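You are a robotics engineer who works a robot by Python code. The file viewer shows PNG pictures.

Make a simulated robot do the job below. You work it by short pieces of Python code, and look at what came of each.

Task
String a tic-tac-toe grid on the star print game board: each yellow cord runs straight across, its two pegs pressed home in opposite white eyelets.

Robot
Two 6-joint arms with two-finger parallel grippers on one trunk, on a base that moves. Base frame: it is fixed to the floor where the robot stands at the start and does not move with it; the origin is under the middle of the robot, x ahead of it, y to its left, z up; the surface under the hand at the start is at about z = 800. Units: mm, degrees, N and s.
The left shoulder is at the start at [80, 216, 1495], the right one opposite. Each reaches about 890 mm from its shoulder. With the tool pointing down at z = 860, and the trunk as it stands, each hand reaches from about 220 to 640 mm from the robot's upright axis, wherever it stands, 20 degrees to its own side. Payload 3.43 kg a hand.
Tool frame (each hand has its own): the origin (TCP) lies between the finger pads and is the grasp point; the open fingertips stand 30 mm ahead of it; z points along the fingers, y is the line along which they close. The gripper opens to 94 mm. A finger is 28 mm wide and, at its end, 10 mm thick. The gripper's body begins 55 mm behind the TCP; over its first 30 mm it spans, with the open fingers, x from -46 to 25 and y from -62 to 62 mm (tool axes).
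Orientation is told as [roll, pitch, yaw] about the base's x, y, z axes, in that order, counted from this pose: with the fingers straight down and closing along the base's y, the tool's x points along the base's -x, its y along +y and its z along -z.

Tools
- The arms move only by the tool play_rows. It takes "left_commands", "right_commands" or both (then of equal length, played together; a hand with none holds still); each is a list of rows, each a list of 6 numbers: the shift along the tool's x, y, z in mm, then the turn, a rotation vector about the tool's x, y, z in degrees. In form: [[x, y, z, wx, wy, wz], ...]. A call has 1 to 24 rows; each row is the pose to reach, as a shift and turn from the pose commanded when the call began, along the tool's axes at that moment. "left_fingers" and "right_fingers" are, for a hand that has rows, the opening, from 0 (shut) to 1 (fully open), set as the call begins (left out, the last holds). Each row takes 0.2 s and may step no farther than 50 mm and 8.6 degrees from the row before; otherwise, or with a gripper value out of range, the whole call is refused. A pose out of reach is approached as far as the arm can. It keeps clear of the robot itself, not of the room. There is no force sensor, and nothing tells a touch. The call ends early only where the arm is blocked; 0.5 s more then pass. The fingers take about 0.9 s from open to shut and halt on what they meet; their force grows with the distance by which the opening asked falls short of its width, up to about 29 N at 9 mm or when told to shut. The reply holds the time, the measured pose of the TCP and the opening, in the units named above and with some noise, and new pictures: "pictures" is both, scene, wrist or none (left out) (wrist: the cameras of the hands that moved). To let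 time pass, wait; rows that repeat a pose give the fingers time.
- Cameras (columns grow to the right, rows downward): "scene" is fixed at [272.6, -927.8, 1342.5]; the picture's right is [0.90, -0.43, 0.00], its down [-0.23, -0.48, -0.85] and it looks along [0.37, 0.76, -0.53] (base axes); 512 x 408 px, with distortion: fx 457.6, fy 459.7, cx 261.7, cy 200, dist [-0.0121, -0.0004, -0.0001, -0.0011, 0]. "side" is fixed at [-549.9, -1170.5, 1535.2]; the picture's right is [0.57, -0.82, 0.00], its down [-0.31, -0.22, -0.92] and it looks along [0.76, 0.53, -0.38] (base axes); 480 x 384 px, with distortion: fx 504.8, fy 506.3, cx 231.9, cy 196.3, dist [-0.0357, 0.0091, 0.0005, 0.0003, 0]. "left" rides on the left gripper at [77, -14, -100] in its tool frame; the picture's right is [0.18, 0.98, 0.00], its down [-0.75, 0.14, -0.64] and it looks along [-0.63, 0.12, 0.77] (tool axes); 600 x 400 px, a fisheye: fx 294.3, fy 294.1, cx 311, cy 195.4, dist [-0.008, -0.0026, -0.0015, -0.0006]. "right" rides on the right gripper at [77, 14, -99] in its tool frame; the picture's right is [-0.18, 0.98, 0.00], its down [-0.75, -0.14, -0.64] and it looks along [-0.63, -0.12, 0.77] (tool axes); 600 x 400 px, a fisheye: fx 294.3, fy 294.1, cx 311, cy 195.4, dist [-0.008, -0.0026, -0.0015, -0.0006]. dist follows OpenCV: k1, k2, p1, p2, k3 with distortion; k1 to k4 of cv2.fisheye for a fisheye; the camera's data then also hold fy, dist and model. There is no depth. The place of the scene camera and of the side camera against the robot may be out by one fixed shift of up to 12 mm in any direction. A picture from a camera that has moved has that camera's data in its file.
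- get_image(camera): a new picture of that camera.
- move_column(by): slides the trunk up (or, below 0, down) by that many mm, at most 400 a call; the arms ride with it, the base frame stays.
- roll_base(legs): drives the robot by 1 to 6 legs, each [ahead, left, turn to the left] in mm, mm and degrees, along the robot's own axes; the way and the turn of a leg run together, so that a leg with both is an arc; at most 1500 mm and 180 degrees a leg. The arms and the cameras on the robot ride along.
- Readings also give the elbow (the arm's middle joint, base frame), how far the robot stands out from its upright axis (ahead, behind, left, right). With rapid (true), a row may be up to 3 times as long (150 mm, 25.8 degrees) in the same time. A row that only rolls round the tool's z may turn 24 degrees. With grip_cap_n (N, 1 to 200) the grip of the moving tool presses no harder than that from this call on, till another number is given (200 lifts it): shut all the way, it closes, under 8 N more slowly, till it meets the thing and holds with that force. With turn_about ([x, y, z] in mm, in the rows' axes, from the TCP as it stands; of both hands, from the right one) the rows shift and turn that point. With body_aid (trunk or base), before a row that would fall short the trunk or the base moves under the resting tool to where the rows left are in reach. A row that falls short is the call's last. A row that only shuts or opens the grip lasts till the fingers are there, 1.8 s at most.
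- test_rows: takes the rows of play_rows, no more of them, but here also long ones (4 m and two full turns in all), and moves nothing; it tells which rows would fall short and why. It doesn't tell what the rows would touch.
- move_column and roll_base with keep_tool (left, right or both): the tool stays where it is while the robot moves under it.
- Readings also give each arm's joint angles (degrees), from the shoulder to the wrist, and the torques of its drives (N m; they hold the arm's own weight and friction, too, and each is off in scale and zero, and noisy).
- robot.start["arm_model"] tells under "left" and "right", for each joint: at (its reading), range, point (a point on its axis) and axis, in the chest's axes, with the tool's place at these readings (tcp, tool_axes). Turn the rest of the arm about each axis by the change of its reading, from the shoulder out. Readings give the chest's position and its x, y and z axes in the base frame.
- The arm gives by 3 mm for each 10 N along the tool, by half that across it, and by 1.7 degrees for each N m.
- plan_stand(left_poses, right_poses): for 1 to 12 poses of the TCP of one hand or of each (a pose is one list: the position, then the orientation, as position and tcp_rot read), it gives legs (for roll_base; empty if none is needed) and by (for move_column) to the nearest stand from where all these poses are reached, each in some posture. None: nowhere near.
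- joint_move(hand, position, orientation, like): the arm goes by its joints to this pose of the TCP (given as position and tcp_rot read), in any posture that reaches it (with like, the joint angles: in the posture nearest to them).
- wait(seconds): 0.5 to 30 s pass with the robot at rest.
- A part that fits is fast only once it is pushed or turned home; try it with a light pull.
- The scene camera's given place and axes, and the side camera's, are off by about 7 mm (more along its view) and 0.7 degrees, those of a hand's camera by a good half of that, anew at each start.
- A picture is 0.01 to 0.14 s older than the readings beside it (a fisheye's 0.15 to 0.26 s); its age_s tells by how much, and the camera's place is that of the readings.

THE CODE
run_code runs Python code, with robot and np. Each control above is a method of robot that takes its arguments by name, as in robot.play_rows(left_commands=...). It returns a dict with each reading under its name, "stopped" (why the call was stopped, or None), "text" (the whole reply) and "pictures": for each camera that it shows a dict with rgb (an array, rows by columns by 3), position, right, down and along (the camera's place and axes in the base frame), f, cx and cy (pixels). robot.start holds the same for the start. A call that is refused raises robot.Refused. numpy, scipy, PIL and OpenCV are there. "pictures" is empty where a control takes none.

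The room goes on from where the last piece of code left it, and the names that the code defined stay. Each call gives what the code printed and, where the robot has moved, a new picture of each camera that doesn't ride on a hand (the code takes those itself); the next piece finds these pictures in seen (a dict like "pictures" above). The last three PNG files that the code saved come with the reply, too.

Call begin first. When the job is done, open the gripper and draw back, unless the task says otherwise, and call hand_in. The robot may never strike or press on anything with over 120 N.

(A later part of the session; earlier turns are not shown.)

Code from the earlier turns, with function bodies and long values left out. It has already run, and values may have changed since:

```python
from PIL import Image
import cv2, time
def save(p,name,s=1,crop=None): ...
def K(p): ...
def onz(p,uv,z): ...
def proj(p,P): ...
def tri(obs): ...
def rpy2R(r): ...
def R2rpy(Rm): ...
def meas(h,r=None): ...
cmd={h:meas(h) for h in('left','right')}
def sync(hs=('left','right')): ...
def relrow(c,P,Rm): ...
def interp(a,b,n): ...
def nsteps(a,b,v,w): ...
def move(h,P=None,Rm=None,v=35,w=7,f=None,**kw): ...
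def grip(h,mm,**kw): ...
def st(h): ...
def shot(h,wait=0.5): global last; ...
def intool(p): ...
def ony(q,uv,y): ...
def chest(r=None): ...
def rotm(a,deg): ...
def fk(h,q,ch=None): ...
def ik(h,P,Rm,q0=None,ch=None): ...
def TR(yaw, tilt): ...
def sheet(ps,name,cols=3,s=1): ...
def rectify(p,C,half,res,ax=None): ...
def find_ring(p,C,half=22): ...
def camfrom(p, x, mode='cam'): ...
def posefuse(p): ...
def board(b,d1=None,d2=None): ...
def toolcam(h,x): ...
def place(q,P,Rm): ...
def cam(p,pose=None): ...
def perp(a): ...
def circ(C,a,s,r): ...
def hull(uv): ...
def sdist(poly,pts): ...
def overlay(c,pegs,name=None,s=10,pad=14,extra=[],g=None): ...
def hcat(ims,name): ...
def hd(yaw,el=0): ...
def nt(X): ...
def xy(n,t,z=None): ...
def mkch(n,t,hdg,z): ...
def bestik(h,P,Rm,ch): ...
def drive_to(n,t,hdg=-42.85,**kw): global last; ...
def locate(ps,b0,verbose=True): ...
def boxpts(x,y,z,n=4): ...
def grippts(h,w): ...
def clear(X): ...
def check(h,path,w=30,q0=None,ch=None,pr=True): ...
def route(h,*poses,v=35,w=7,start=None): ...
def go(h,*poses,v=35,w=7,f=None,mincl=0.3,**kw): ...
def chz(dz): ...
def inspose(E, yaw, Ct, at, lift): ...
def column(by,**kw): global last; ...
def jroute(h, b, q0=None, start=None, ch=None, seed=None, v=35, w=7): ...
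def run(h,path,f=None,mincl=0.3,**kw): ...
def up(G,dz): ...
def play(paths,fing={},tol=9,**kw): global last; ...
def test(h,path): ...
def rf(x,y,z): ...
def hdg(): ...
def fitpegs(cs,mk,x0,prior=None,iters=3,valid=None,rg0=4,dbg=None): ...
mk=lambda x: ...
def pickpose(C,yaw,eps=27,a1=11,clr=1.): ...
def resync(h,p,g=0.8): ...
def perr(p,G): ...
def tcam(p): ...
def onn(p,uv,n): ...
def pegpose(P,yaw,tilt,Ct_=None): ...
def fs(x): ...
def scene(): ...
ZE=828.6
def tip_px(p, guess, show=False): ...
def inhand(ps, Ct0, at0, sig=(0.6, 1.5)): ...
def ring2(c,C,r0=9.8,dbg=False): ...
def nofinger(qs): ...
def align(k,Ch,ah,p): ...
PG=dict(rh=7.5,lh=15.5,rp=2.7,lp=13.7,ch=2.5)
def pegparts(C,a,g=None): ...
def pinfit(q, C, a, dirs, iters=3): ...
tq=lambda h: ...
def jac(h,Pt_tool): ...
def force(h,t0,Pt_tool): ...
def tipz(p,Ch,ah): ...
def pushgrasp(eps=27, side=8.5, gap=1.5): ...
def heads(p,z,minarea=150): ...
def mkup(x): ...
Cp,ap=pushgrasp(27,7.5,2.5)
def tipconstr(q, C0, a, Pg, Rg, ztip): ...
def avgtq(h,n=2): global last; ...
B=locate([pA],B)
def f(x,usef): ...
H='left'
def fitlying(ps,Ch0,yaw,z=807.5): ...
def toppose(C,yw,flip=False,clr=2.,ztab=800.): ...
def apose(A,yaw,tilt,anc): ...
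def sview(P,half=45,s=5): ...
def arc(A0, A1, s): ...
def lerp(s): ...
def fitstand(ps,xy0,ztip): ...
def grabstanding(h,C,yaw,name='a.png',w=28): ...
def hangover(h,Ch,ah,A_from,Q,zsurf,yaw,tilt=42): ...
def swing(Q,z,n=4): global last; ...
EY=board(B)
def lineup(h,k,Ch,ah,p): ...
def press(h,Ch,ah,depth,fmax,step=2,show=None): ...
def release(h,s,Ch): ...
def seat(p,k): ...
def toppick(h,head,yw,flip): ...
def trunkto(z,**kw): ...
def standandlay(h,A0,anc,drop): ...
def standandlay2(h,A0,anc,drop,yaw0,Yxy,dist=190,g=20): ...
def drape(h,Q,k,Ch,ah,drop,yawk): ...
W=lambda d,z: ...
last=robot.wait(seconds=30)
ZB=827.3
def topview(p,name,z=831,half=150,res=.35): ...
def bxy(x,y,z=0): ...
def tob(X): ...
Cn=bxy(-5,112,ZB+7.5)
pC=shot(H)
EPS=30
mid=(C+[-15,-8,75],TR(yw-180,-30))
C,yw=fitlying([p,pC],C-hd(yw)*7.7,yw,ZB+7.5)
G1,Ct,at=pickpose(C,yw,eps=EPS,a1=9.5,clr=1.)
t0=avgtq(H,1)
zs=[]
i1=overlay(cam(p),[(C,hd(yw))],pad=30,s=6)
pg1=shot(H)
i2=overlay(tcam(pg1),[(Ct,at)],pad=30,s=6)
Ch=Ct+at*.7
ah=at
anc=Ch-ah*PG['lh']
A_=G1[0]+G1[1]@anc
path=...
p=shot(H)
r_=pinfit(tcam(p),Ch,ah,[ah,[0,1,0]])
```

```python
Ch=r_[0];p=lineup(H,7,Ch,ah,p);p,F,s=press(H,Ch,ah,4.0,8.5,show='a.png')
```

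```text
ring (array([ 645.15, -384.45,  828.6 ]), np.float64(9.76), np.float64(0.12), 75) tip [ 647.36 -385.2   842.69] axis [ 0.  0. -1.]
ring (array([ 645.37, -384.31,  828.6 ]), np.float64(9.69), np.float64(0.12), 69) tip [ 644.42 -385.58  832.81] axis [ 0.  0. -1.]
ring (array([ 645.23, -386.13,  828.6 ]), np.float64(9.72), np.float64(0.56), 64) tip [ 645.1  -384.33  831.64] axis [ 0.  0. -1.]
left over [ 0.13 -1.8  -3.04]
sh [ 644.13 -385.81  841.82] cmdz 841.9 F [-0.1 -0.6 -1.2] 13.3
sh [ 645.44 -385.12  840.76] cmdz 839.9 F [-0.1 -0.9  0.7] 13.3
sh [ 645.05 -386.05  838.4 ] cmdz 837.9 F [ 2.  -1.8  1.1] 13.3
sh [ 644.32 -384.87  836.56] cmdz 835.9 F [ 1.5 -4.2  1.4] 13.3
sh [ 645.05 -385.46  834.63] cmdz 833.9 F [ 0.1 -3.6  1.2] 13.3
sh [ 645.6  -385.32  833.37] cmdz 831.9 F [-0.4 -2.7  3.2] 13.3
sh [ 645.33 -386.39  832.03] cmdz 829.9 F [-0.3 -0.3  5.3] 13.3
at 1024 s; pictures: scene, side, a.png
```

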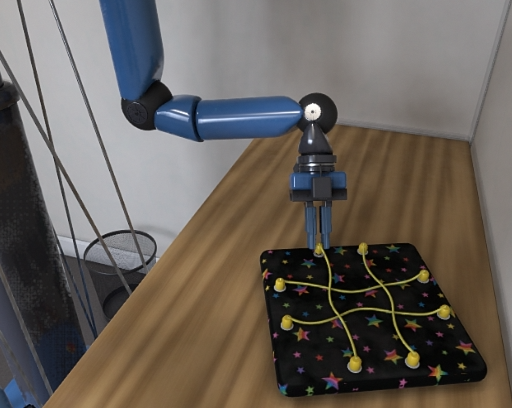

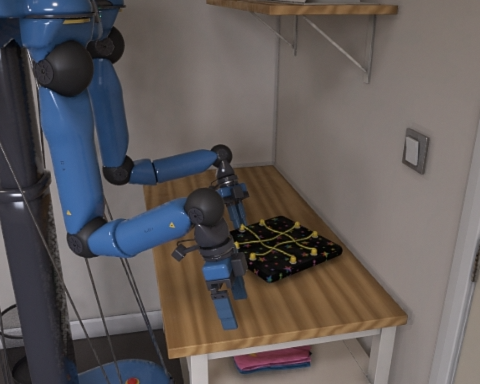

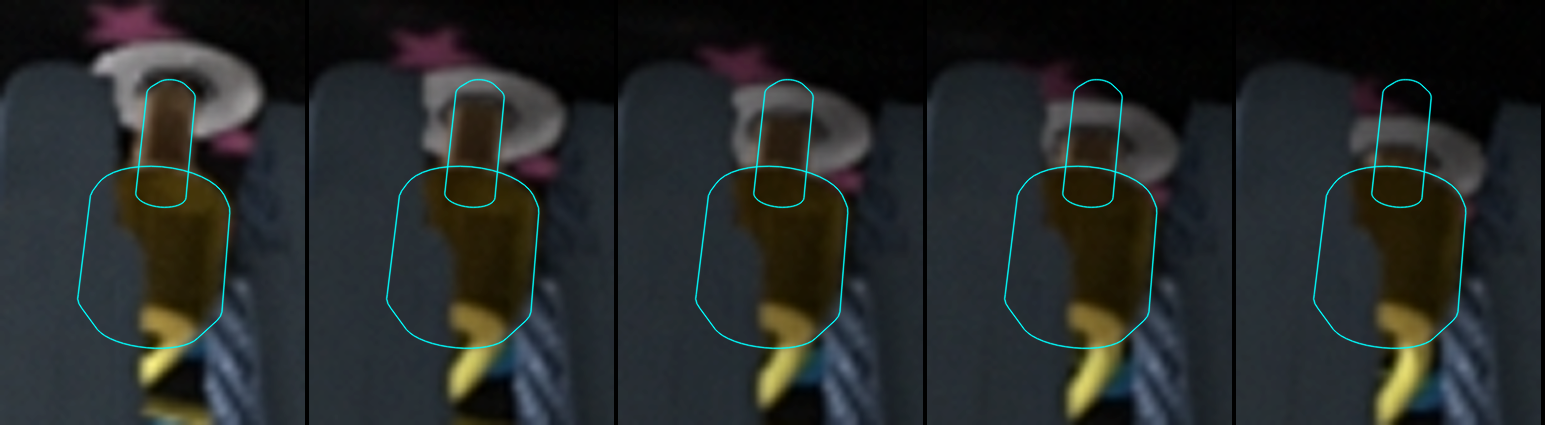

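```python
cz=(cmd[H][0]+cmd[H][1]@Ch)[2];move(H,cmd[H][0]+[0,0,s[2]-cz-.5],v=2);grip(H,22);p=shot(H);resync(H,p,.5)
H7=np.array([645.2,-385.4,ZE]);G=inspose(H7,-112,Cp,ap,4.)
move(H,cmd[H][0]+[0,0,7],v=3);move(H,*G,v=3,w=1.5);p=shot(H);print(perr(p,G))
hcat([seat(p,7),overlay(tcam(p),[(Cp,ap)],pad=20,s=8)],'a.png')
```

```text
[ 0.77 -0.14 -0.93 -0.1   0.27  0.05]
peg 7 ring [ 645.91 -384.77] 40 height 4.13 1.06 93
at 1028 s; pictures: scene, side, a.png
```

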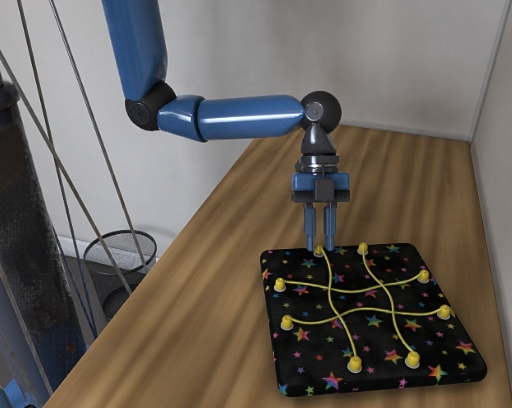

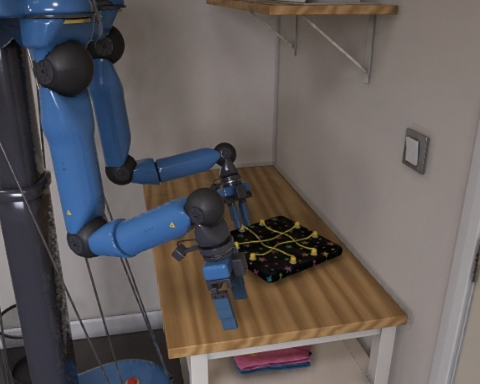

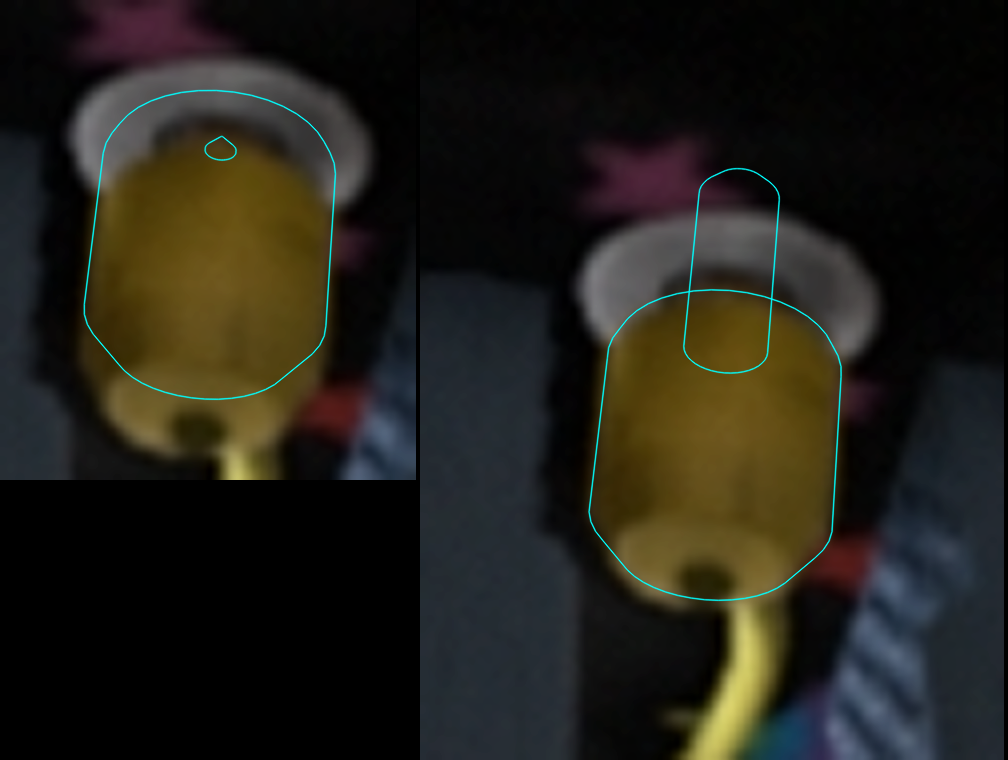

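```python
grip(H,0);p,F,s=press(H,Cp,ap,None,11.5,show='a.png')
p=release(H,s,Cp);Image.fromarray(seat(p,7)).save('b.png')
trunkto(1470)
run(H,route(H,(np.array([630,-470,985.]),TR(-60,5)),(bxy(-40,-5,975),TR(-20,-3)),v=30),f=94,mincl=20);pA=shot(H);resync(H,pA,.5);st(H)
topview(pA,'c.png')
```

```text
sh [ 645.82 -385.61  831.39] cmdz 830.6 F [0.3 0.9 3.9] 13.2
sh [ 644.74 -384.61  831.31] cmdz 828.6 F [-0.2  1.5  8.2] 13.2
sh [ 644.28 -385.21  829.51] cmdz 826.6 F [-0.3  0.   4.7] 13.2
sh [ 645.69 -385.62  827.66] cmdz 824.6 F [-1.7  0.9  5.4] 13.2
sh [ 645.29 -385.06  827.3 ] cmdz 822.6 F [-2.4  1.4 11.5] 13.2
peg 7 ring [ 645.39 -384.64] 41 height 0.13 0.79 90
chest [211.3, -134.4, 1467.4]
ik err 0.0 maxstep 8 end [ -16.   20.    0.   83.    2. -106.   48.] |q5|max 106.0 {'fing': 107.7, 'body': 169.2, 'cam': 204.0, 'wrist': 179.1, 'elbow': 249.6}
left [ 603.8 -504.   975.8] [  0.2   2.9 -20.4] err [ 0.63 -0.73  0.7 ] [ 0.09 -0.12 -0.22] w 94.1 q [ -15.7   20.5    0.    83.2    2.1 -105.7   47.9] t 1045.6
at 1046 s; pictures: scene, side, a.png, b.png, c.png
```

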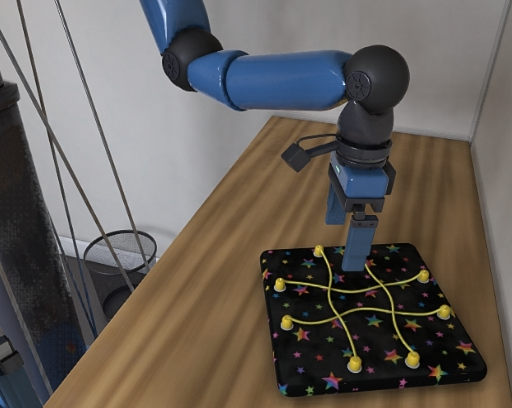

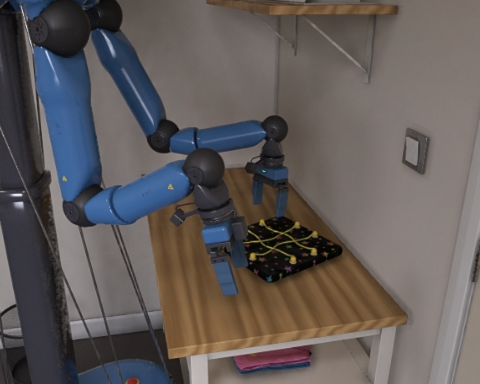

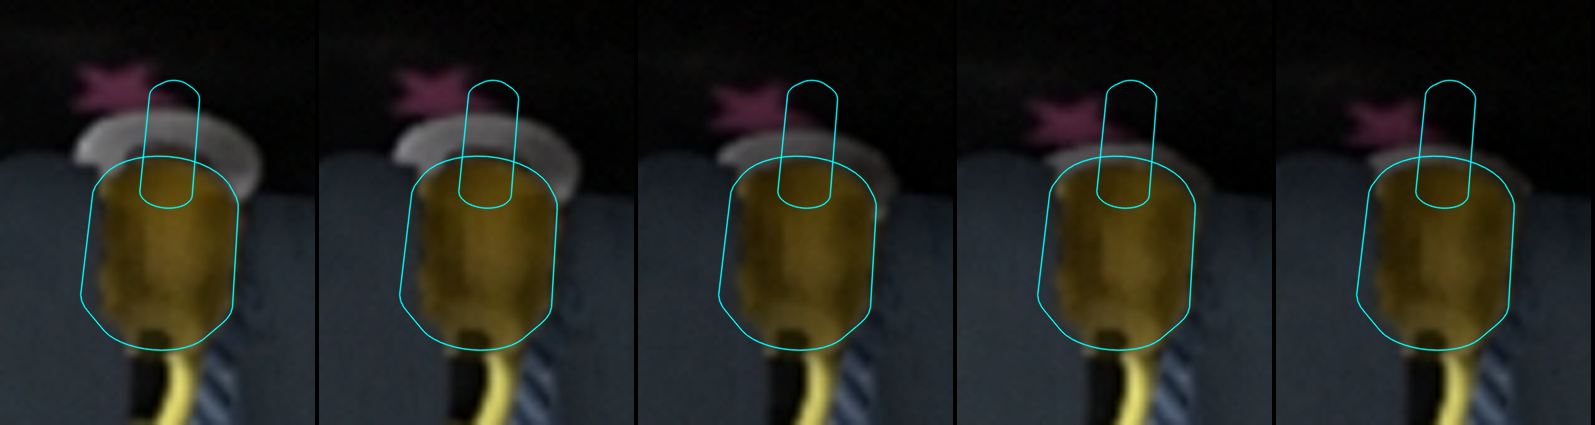

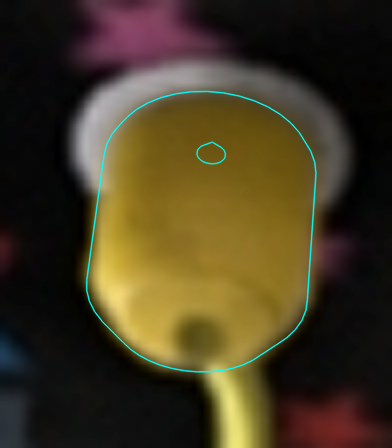

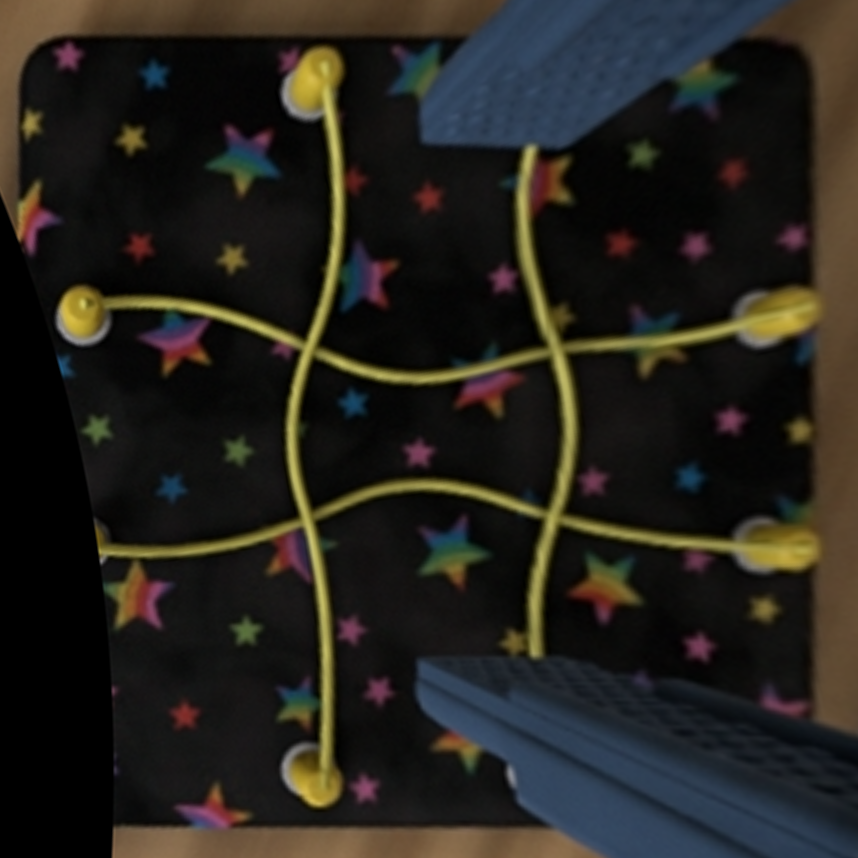

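```python
trunkto(1410)
Gc=(bxy(-3,-1,ZB+30+.6),TR(B[3],0))
run(H,route(H,up(Gc,25),v=20),f=0,mincl=10);p=shot(H);resync(H,p,.7)
move(H,*up(Gc,7),v=4);p=shot(H);resync(H,p,.5);t0=avgtq(H,1)
overlay(cam(p),[],'a.png',pad=50,s=5,extra=[boxpts((-14,14),(-11.3,11.3),(30,30),2)[[0,2,6,4]]@Gc[1].T+Gc[0]])
for dz_ in(2.5,1,0):
    move(H,*up(Gc,dz_),v=2);p=shot(H);F=force(H,t0,np.array([0,0,30.]))[0];print(dz_,perr(p,up(Gc,dz_))[:3],F.round(1))
    if F[2]>2.2: move(H,*up(Gc,dz_+1),v=2);break
ims=[]
for w in(20,32,44):
    grip(H,w);ims.append(sview(np.r_[B[:2],830],105,3))
hcat(ims,'b.png');p=shot(H);save(p,'c.png',1.5)
```

```text
chest [212.2, -135.3, 1411.1]
ik err 0.0 maxstep 3 end [-13.  23.   0.  74.   0. -96.  45.] |q5|max 106.0 {'fing': 25.5, 'body': 110.5, 'cam': 139.9, 'wrist': 156.3, 'elbow': 221.3}
2.5 [ 1.24 -0.23 -0.08] [ 0.2 -0.1  0.6]
1 [1.29 0.39 0.8 ] [ 0.2 -0.  -0.1]
0 [ 0.73 -1.05  0.54] [ 0.  -0.   0.5]
at 1059 s; pictures: scene, side, a.png, b.png, c.png
```

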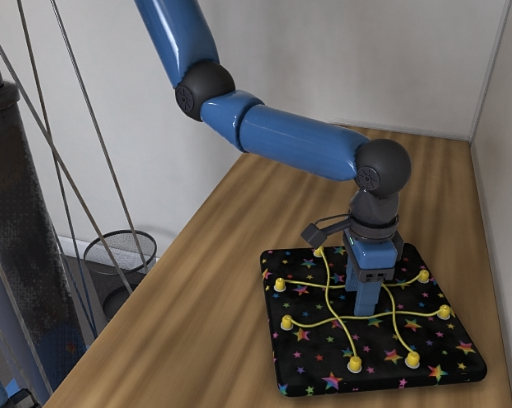

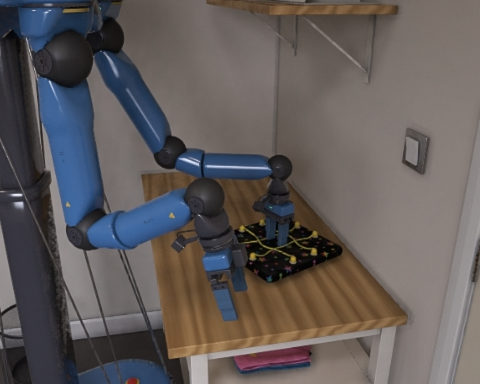

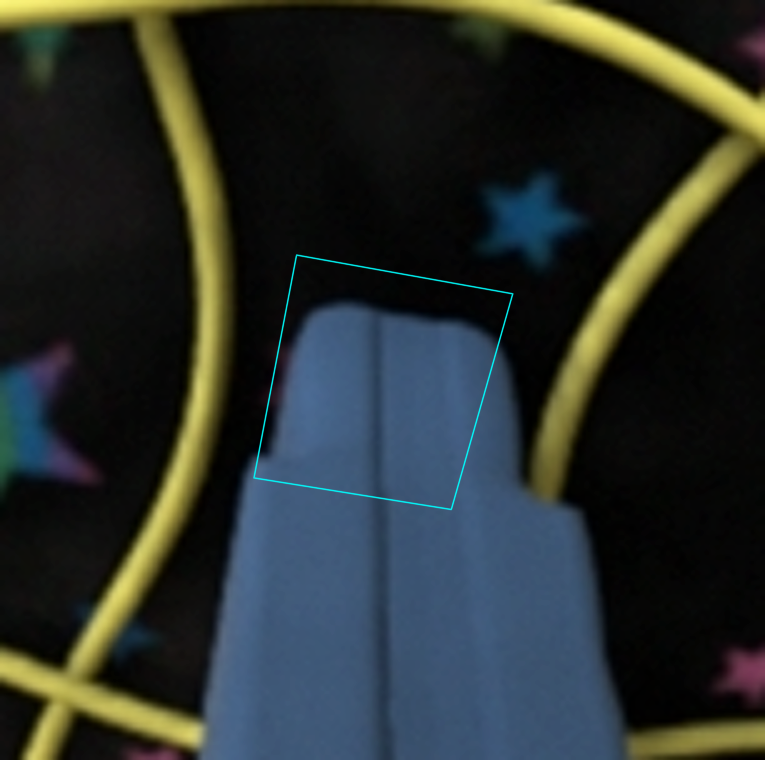

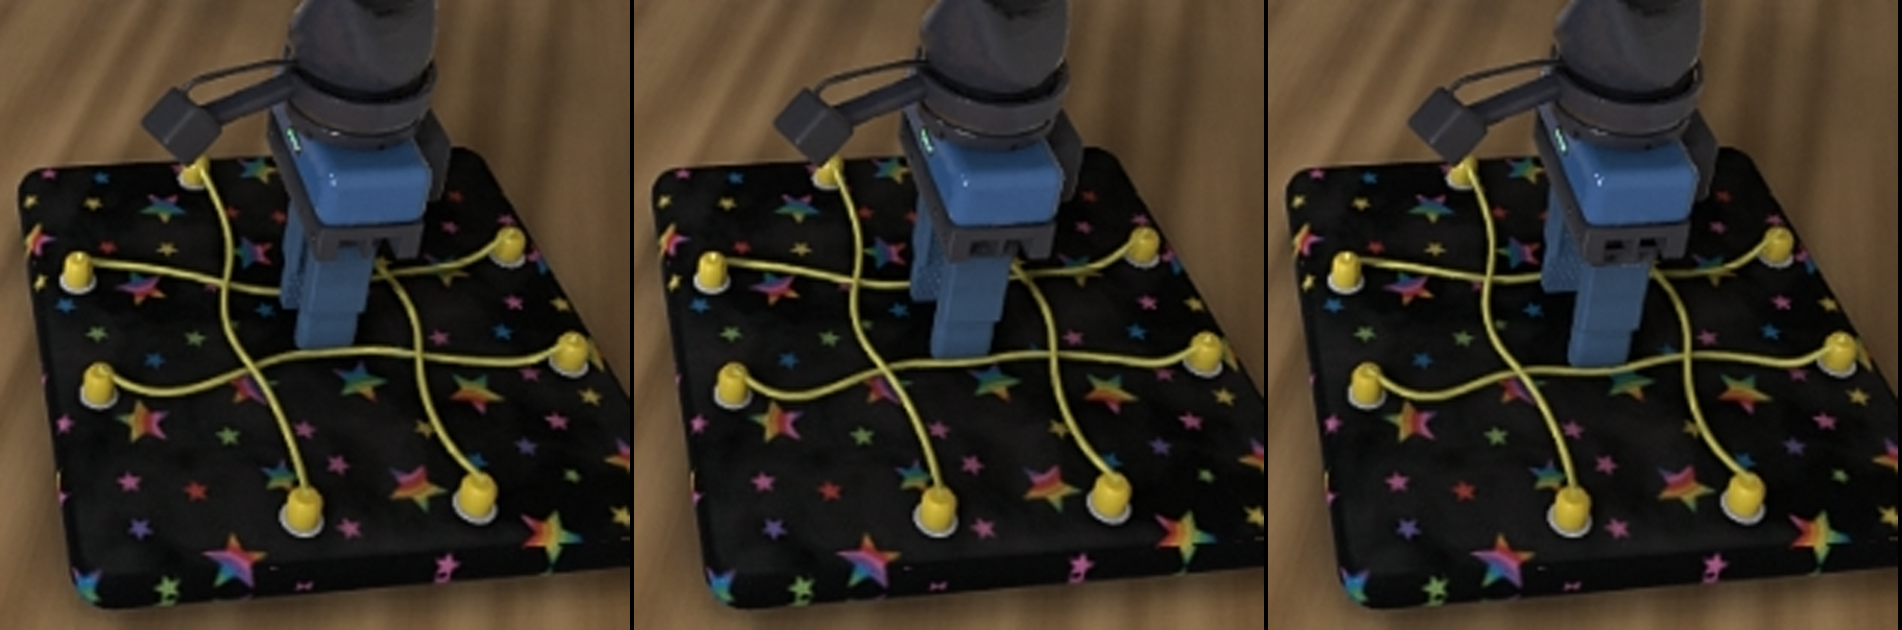

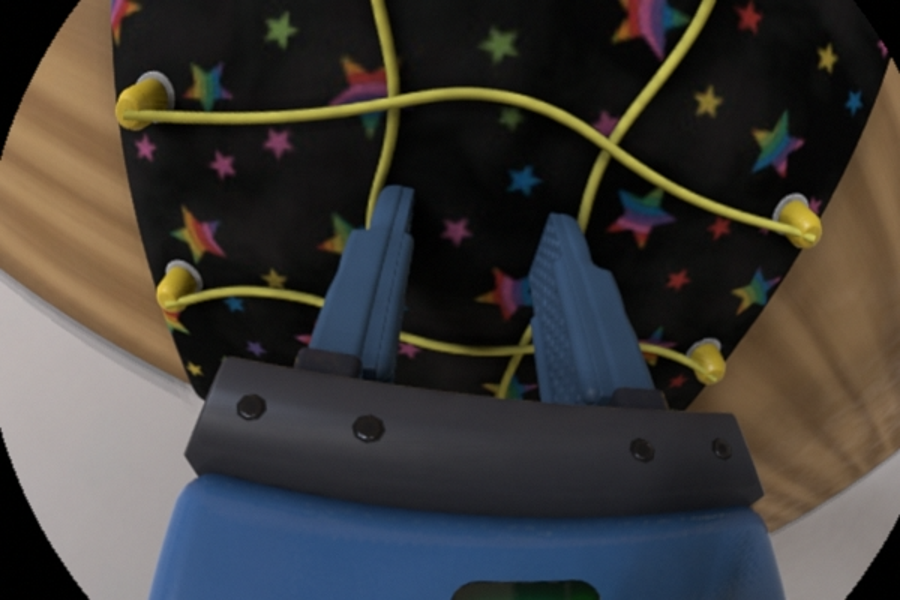

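```python
grip(H,50);grip(H,55);last=robot.wait(seconds=1);grip(H,25);move(H,*up(Gc,40),v=6)
trunkto(1470)
run(H,route(H,(bxy(-55,0,985),TR(-20,-3)),v=30),f=94,mincl=20);pA=shot(H,2);resync(H,pA,.5)
topview(pA,'a.png')
run(H,route(H,(bxy(-10,40,975),TR(-110,0)),v=30),mincl=20);pB=shot(H);resync(H,pB,.5)
topview(pB,'b.png')
```

```text
chest [211.0, -134.9, 1468.4]
ik err 0.0 maxstep 4 end [ -16.   18.    0.   88.    2. -108.   49.] |q5|max 108.0 {'fing': 108.5, 'body': 156.3, 'cam': 224.6, 'wrist': 168.4, 'elbow': 271.2}
ik err 0.0 maxstep 7 end [ -10.   17.    0.   87.    0. -105.  -48.] |q5|max 108.0 {'fing': 117.6, 'body': 158.3, 'cam': 232.0, 'wrist': 178.4, 'elbow': 269.0}
at 1073 s; pictures: scene, side, a.png, b.png
```

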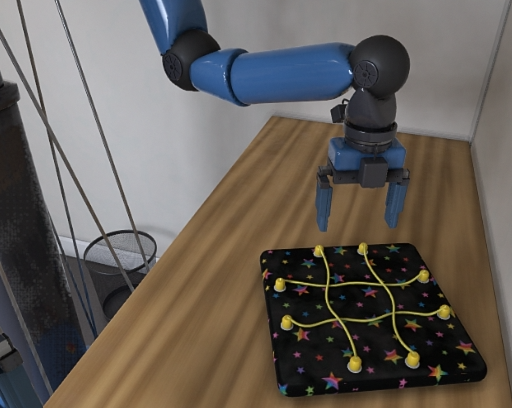

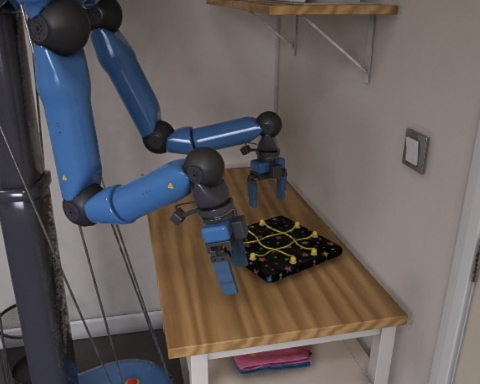

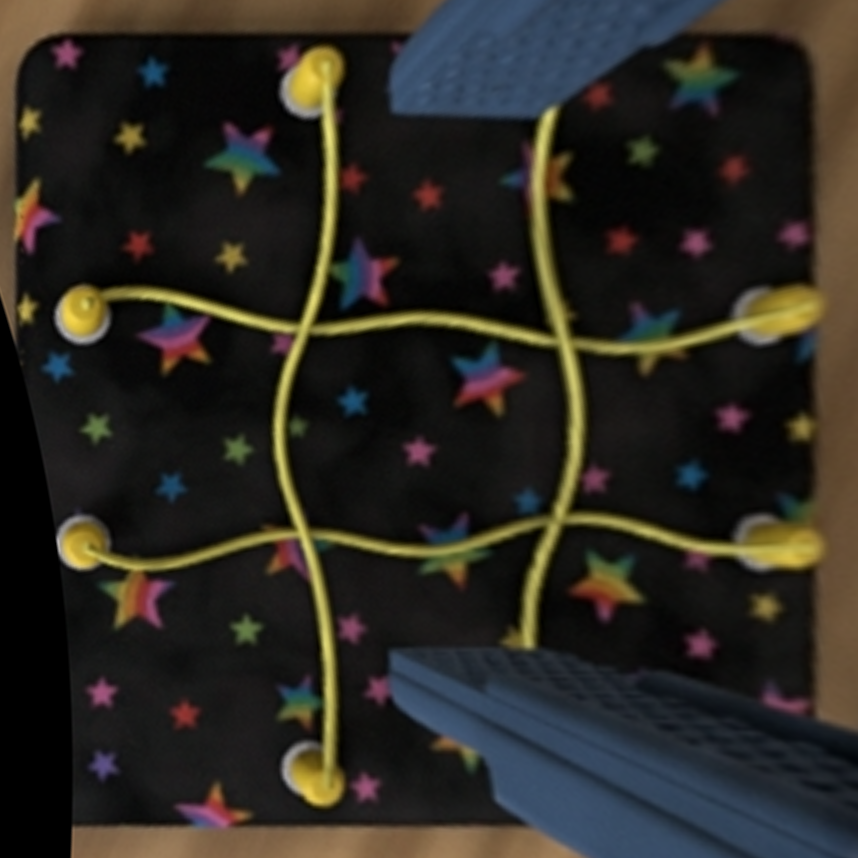

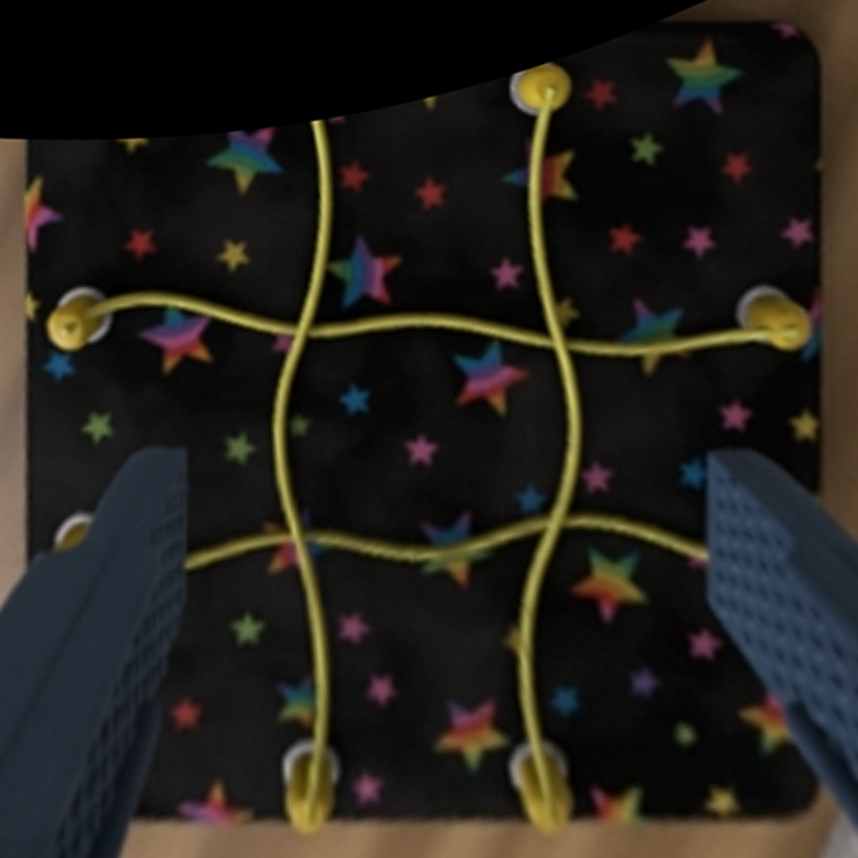

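```python
run(H,route(H,(bxy(-10,60,955),TR(-100,12)),v=30),f=30,mincl=20);trunkto(1400)
ims={}
for k,yaw in[(7,-100),(6,-100),(5,-70),(4,-60),(3,-45),(2,-45),(1,-45),(0,-45)]:
    G=inspose(EY[k],yaw,Cp,ap,32)
    run(H,route(H,(np.r_[cmd[H][0][:2],max(cmd[H][0][2],G[0][2]+15)],cmd[H][1]),up(G,15),G,v=30),mincl=25);p=shot(H);resync(H,p,.3);ims[k]=cv2.resize(seat(p,k),(330,380))
sheet([ims[k] for k in range(8)],'a.png',4)
```

```text
ik err 0.0 maxstep 4 end [ -4.  10.   0.  94.   8. -95. -42.] |q5|max 104.0 {'fing': 95.4, 'body': 163.6, 'cam': 192.9, 'wrist': 188.5, 'elbow': 252.7}
chest [212.6, -135.5, 1402.2]
ik err 0.0 maxstep 6 end [  9.  -5.   0. 109.  22. -88. -54.] |q5|max 99.0 {'fing': 35.7, 'body': 108.7, 'cam': 129.8, 'wrist': 164.0, 'elbow': 186.9}
peg 7 ring [ 644.96 -385.38] 34 height -0.04 0.89 94
ik err 0.0 maxstep 5 end [ 13.   6.   0.  96.  23. -89. -59.] |q5|max 91.0 {'fing': 35.7, 'body': 108.7, 'cam': 129.8, 'wrist': 164.0, 'elbow': 249.0}
peg 6 ring [ 720.12 -413.63] 53 height 0.11 0.9 88
ik err 0.0 maxstep 8 end [  2.  18.   0.  81.  10. -73. -21.] |q5|max 91.0 {'fing': 35.7, 'body': 80.7, 'cam': 102.4, 'wrist': 140.2, 'elbow': 184.3}
peg 5 ring [ 768.39 -514.94] 35 height 0.34 0.87 88
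ik err 0.0 maxstep 7 end [ -7.  26.   0.  69.   0. -67.  -1.] |q5|max 76.0 {'fing': 35.7, 'body': 59.5, 'cam': 102.4, 'wrist': 112.9, 'elbow': 204.4}
peg 4 ring [ 740.57 -591.15] 39 height -0.06 1.03 87
ik err 0.0 maxstep 8 end [-23.  28.   0.  66. -14. -70.  32.] |q5|max 73.0 {'fing': 35.7, 'body': 59.3, 'cam': 102.4, 'wrist': 112.8, 'elbow': 218.1}
peg 3 ring [ 638.71 -638.27] 49 height 0.47 0.97 84
ik err 0.0 maxstep 4 end [-31.  20.   0.  78. -17. -76.  39.] |q5|max 79.0 {'fing': 35.7, 'body': 106.5, 'cam': 104.7, 'wrist': 157.6, 'elbow': 207.7}
peg 2 ring [ 562.8  -609.94] 54 height 0.22 0.96 88
ik err 0.0 maxstep 6 end [-36.   3.   0. 101. -18. -83.  42.] |q5|max 86.0 {'fing': 35.7, 'body': 106.5, 'cam': 119.4, 'wrist': 162.0, 'elbow': 196.7}
peg 1 ring [ 515.58 -508.77] 54 height 0.15 1.07 90
ik err 0.0 maxstep 4 end [-30.  -9.   0. 113. -16. -82.  36.] |q5|max 86.0 {'fing': 35.7, 'body': 106.5, 'cam': 129.8, 'wrist': 162.0, 'elbow': 258.9}
peg 0 ring [ 542.4  -433.35] 55 height 0.27 0.9 87
at 1094 s; pictures: scene, side, a.png
```

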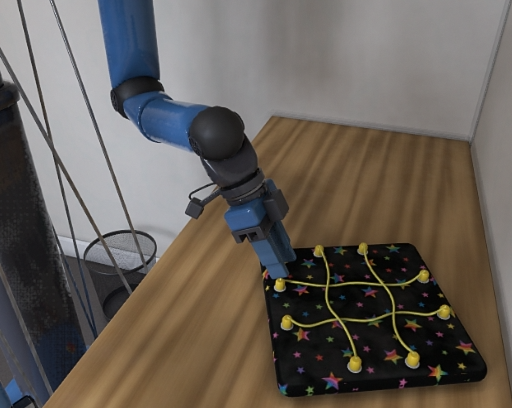

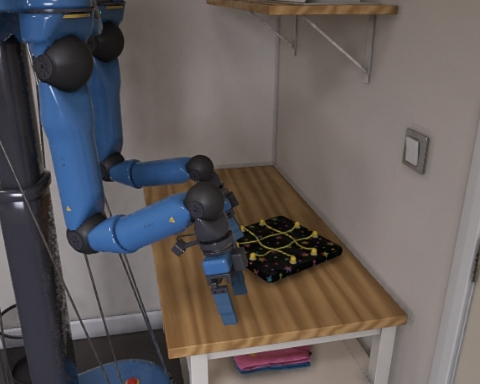

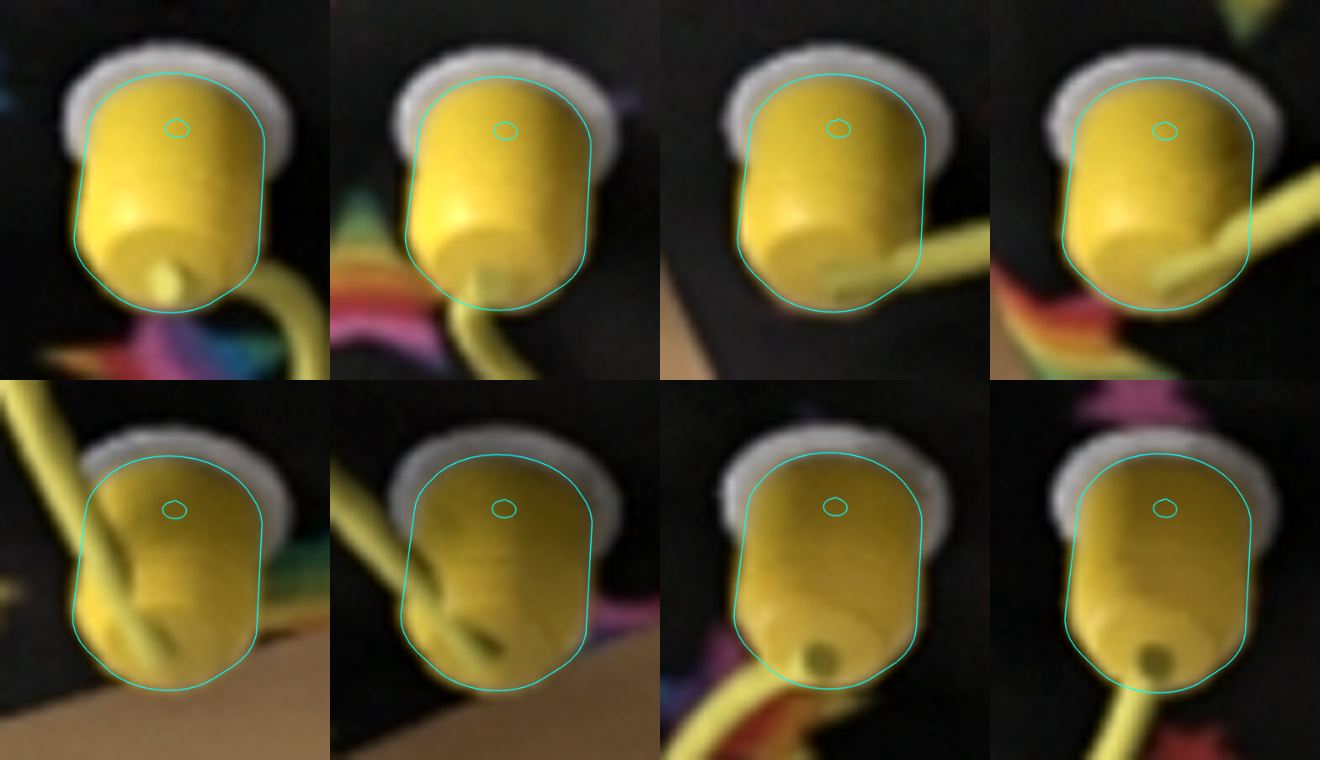

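```python
move(H,cmd[H][0]+[0,0,40],v=15);trunkto(1485)
run(H,route(H,(rf(410,310,1030),TR(hdg()+10,15)),v=30),f=94,mincl=30)
last=robot.roll_base(legs=[[-100,0,0]]);print(last['stopped']);last=robot.wait(seconds=8);sync();st('left');st('right')
sc=scene();save(sc,'a.png',4,(245,225,500,405))
```

```text
chest [211.4, -135.0, 1485.5]
ik err 0.0 maxstep 6 end [  17.   -7.    0.  124.    2. -101.   -6.] |q5|max 101.0 {'fing': 161.0, 'body': 233.0, 'cam': 246.6, 'wrist': 285.3, 'elbow': 357.6}
None
left [ 648.2 -189.1 1028.8] [  0.1 -14.9 -41.7] err [0. 0. 0.] [0. 0. 0.] w 93.9 q [  17.    -7.6    0.   123.5    1.7 -101.2   -6. ] t 1109.7
right [  98.9 -607.1 1049.8] [ -0.1 -15.1 -67. ] err [0. 0. 0.] [0. 0. 0.] w 93.8 q [  29.1   -3.3    0.   123.4    3.7 -105.3  -12.7] t 1109.7
at 1110 s; pictures: scene, side, a.png
```

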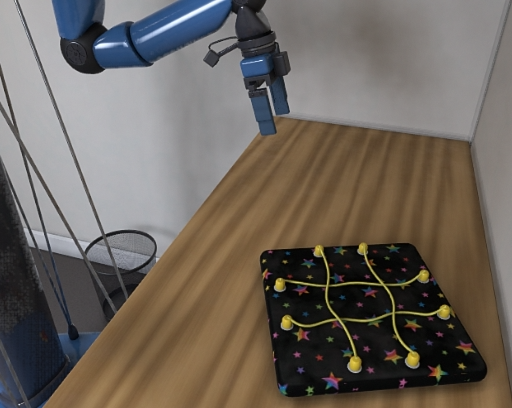

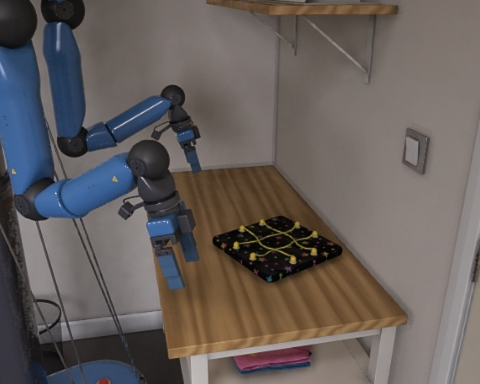

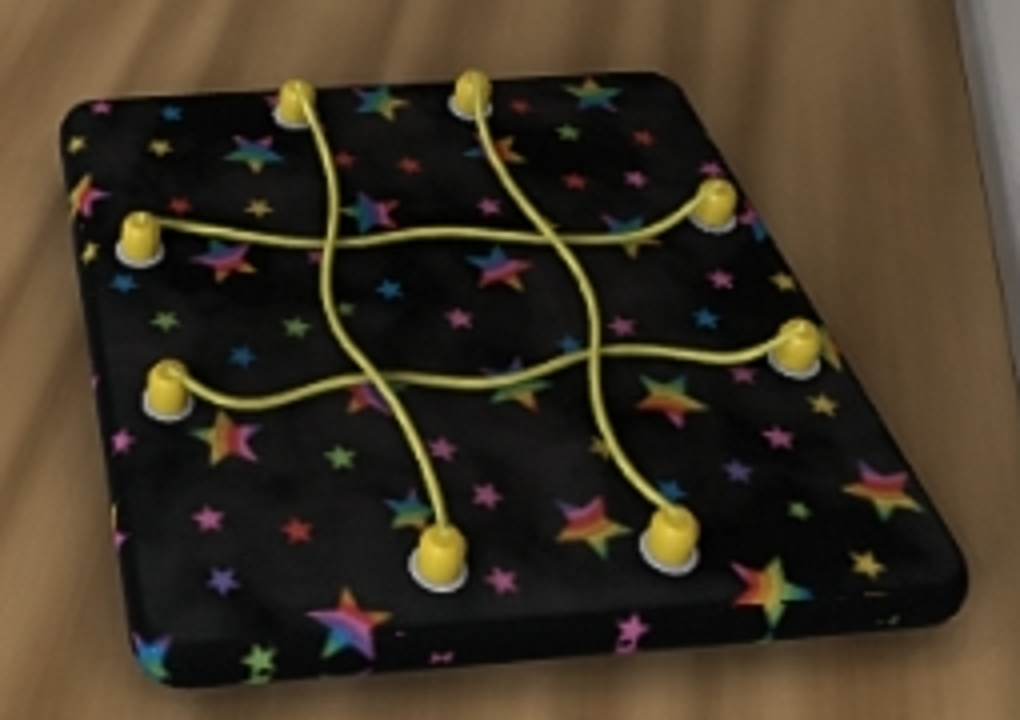

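Request:
hand_in()

```text
Handed in.
```

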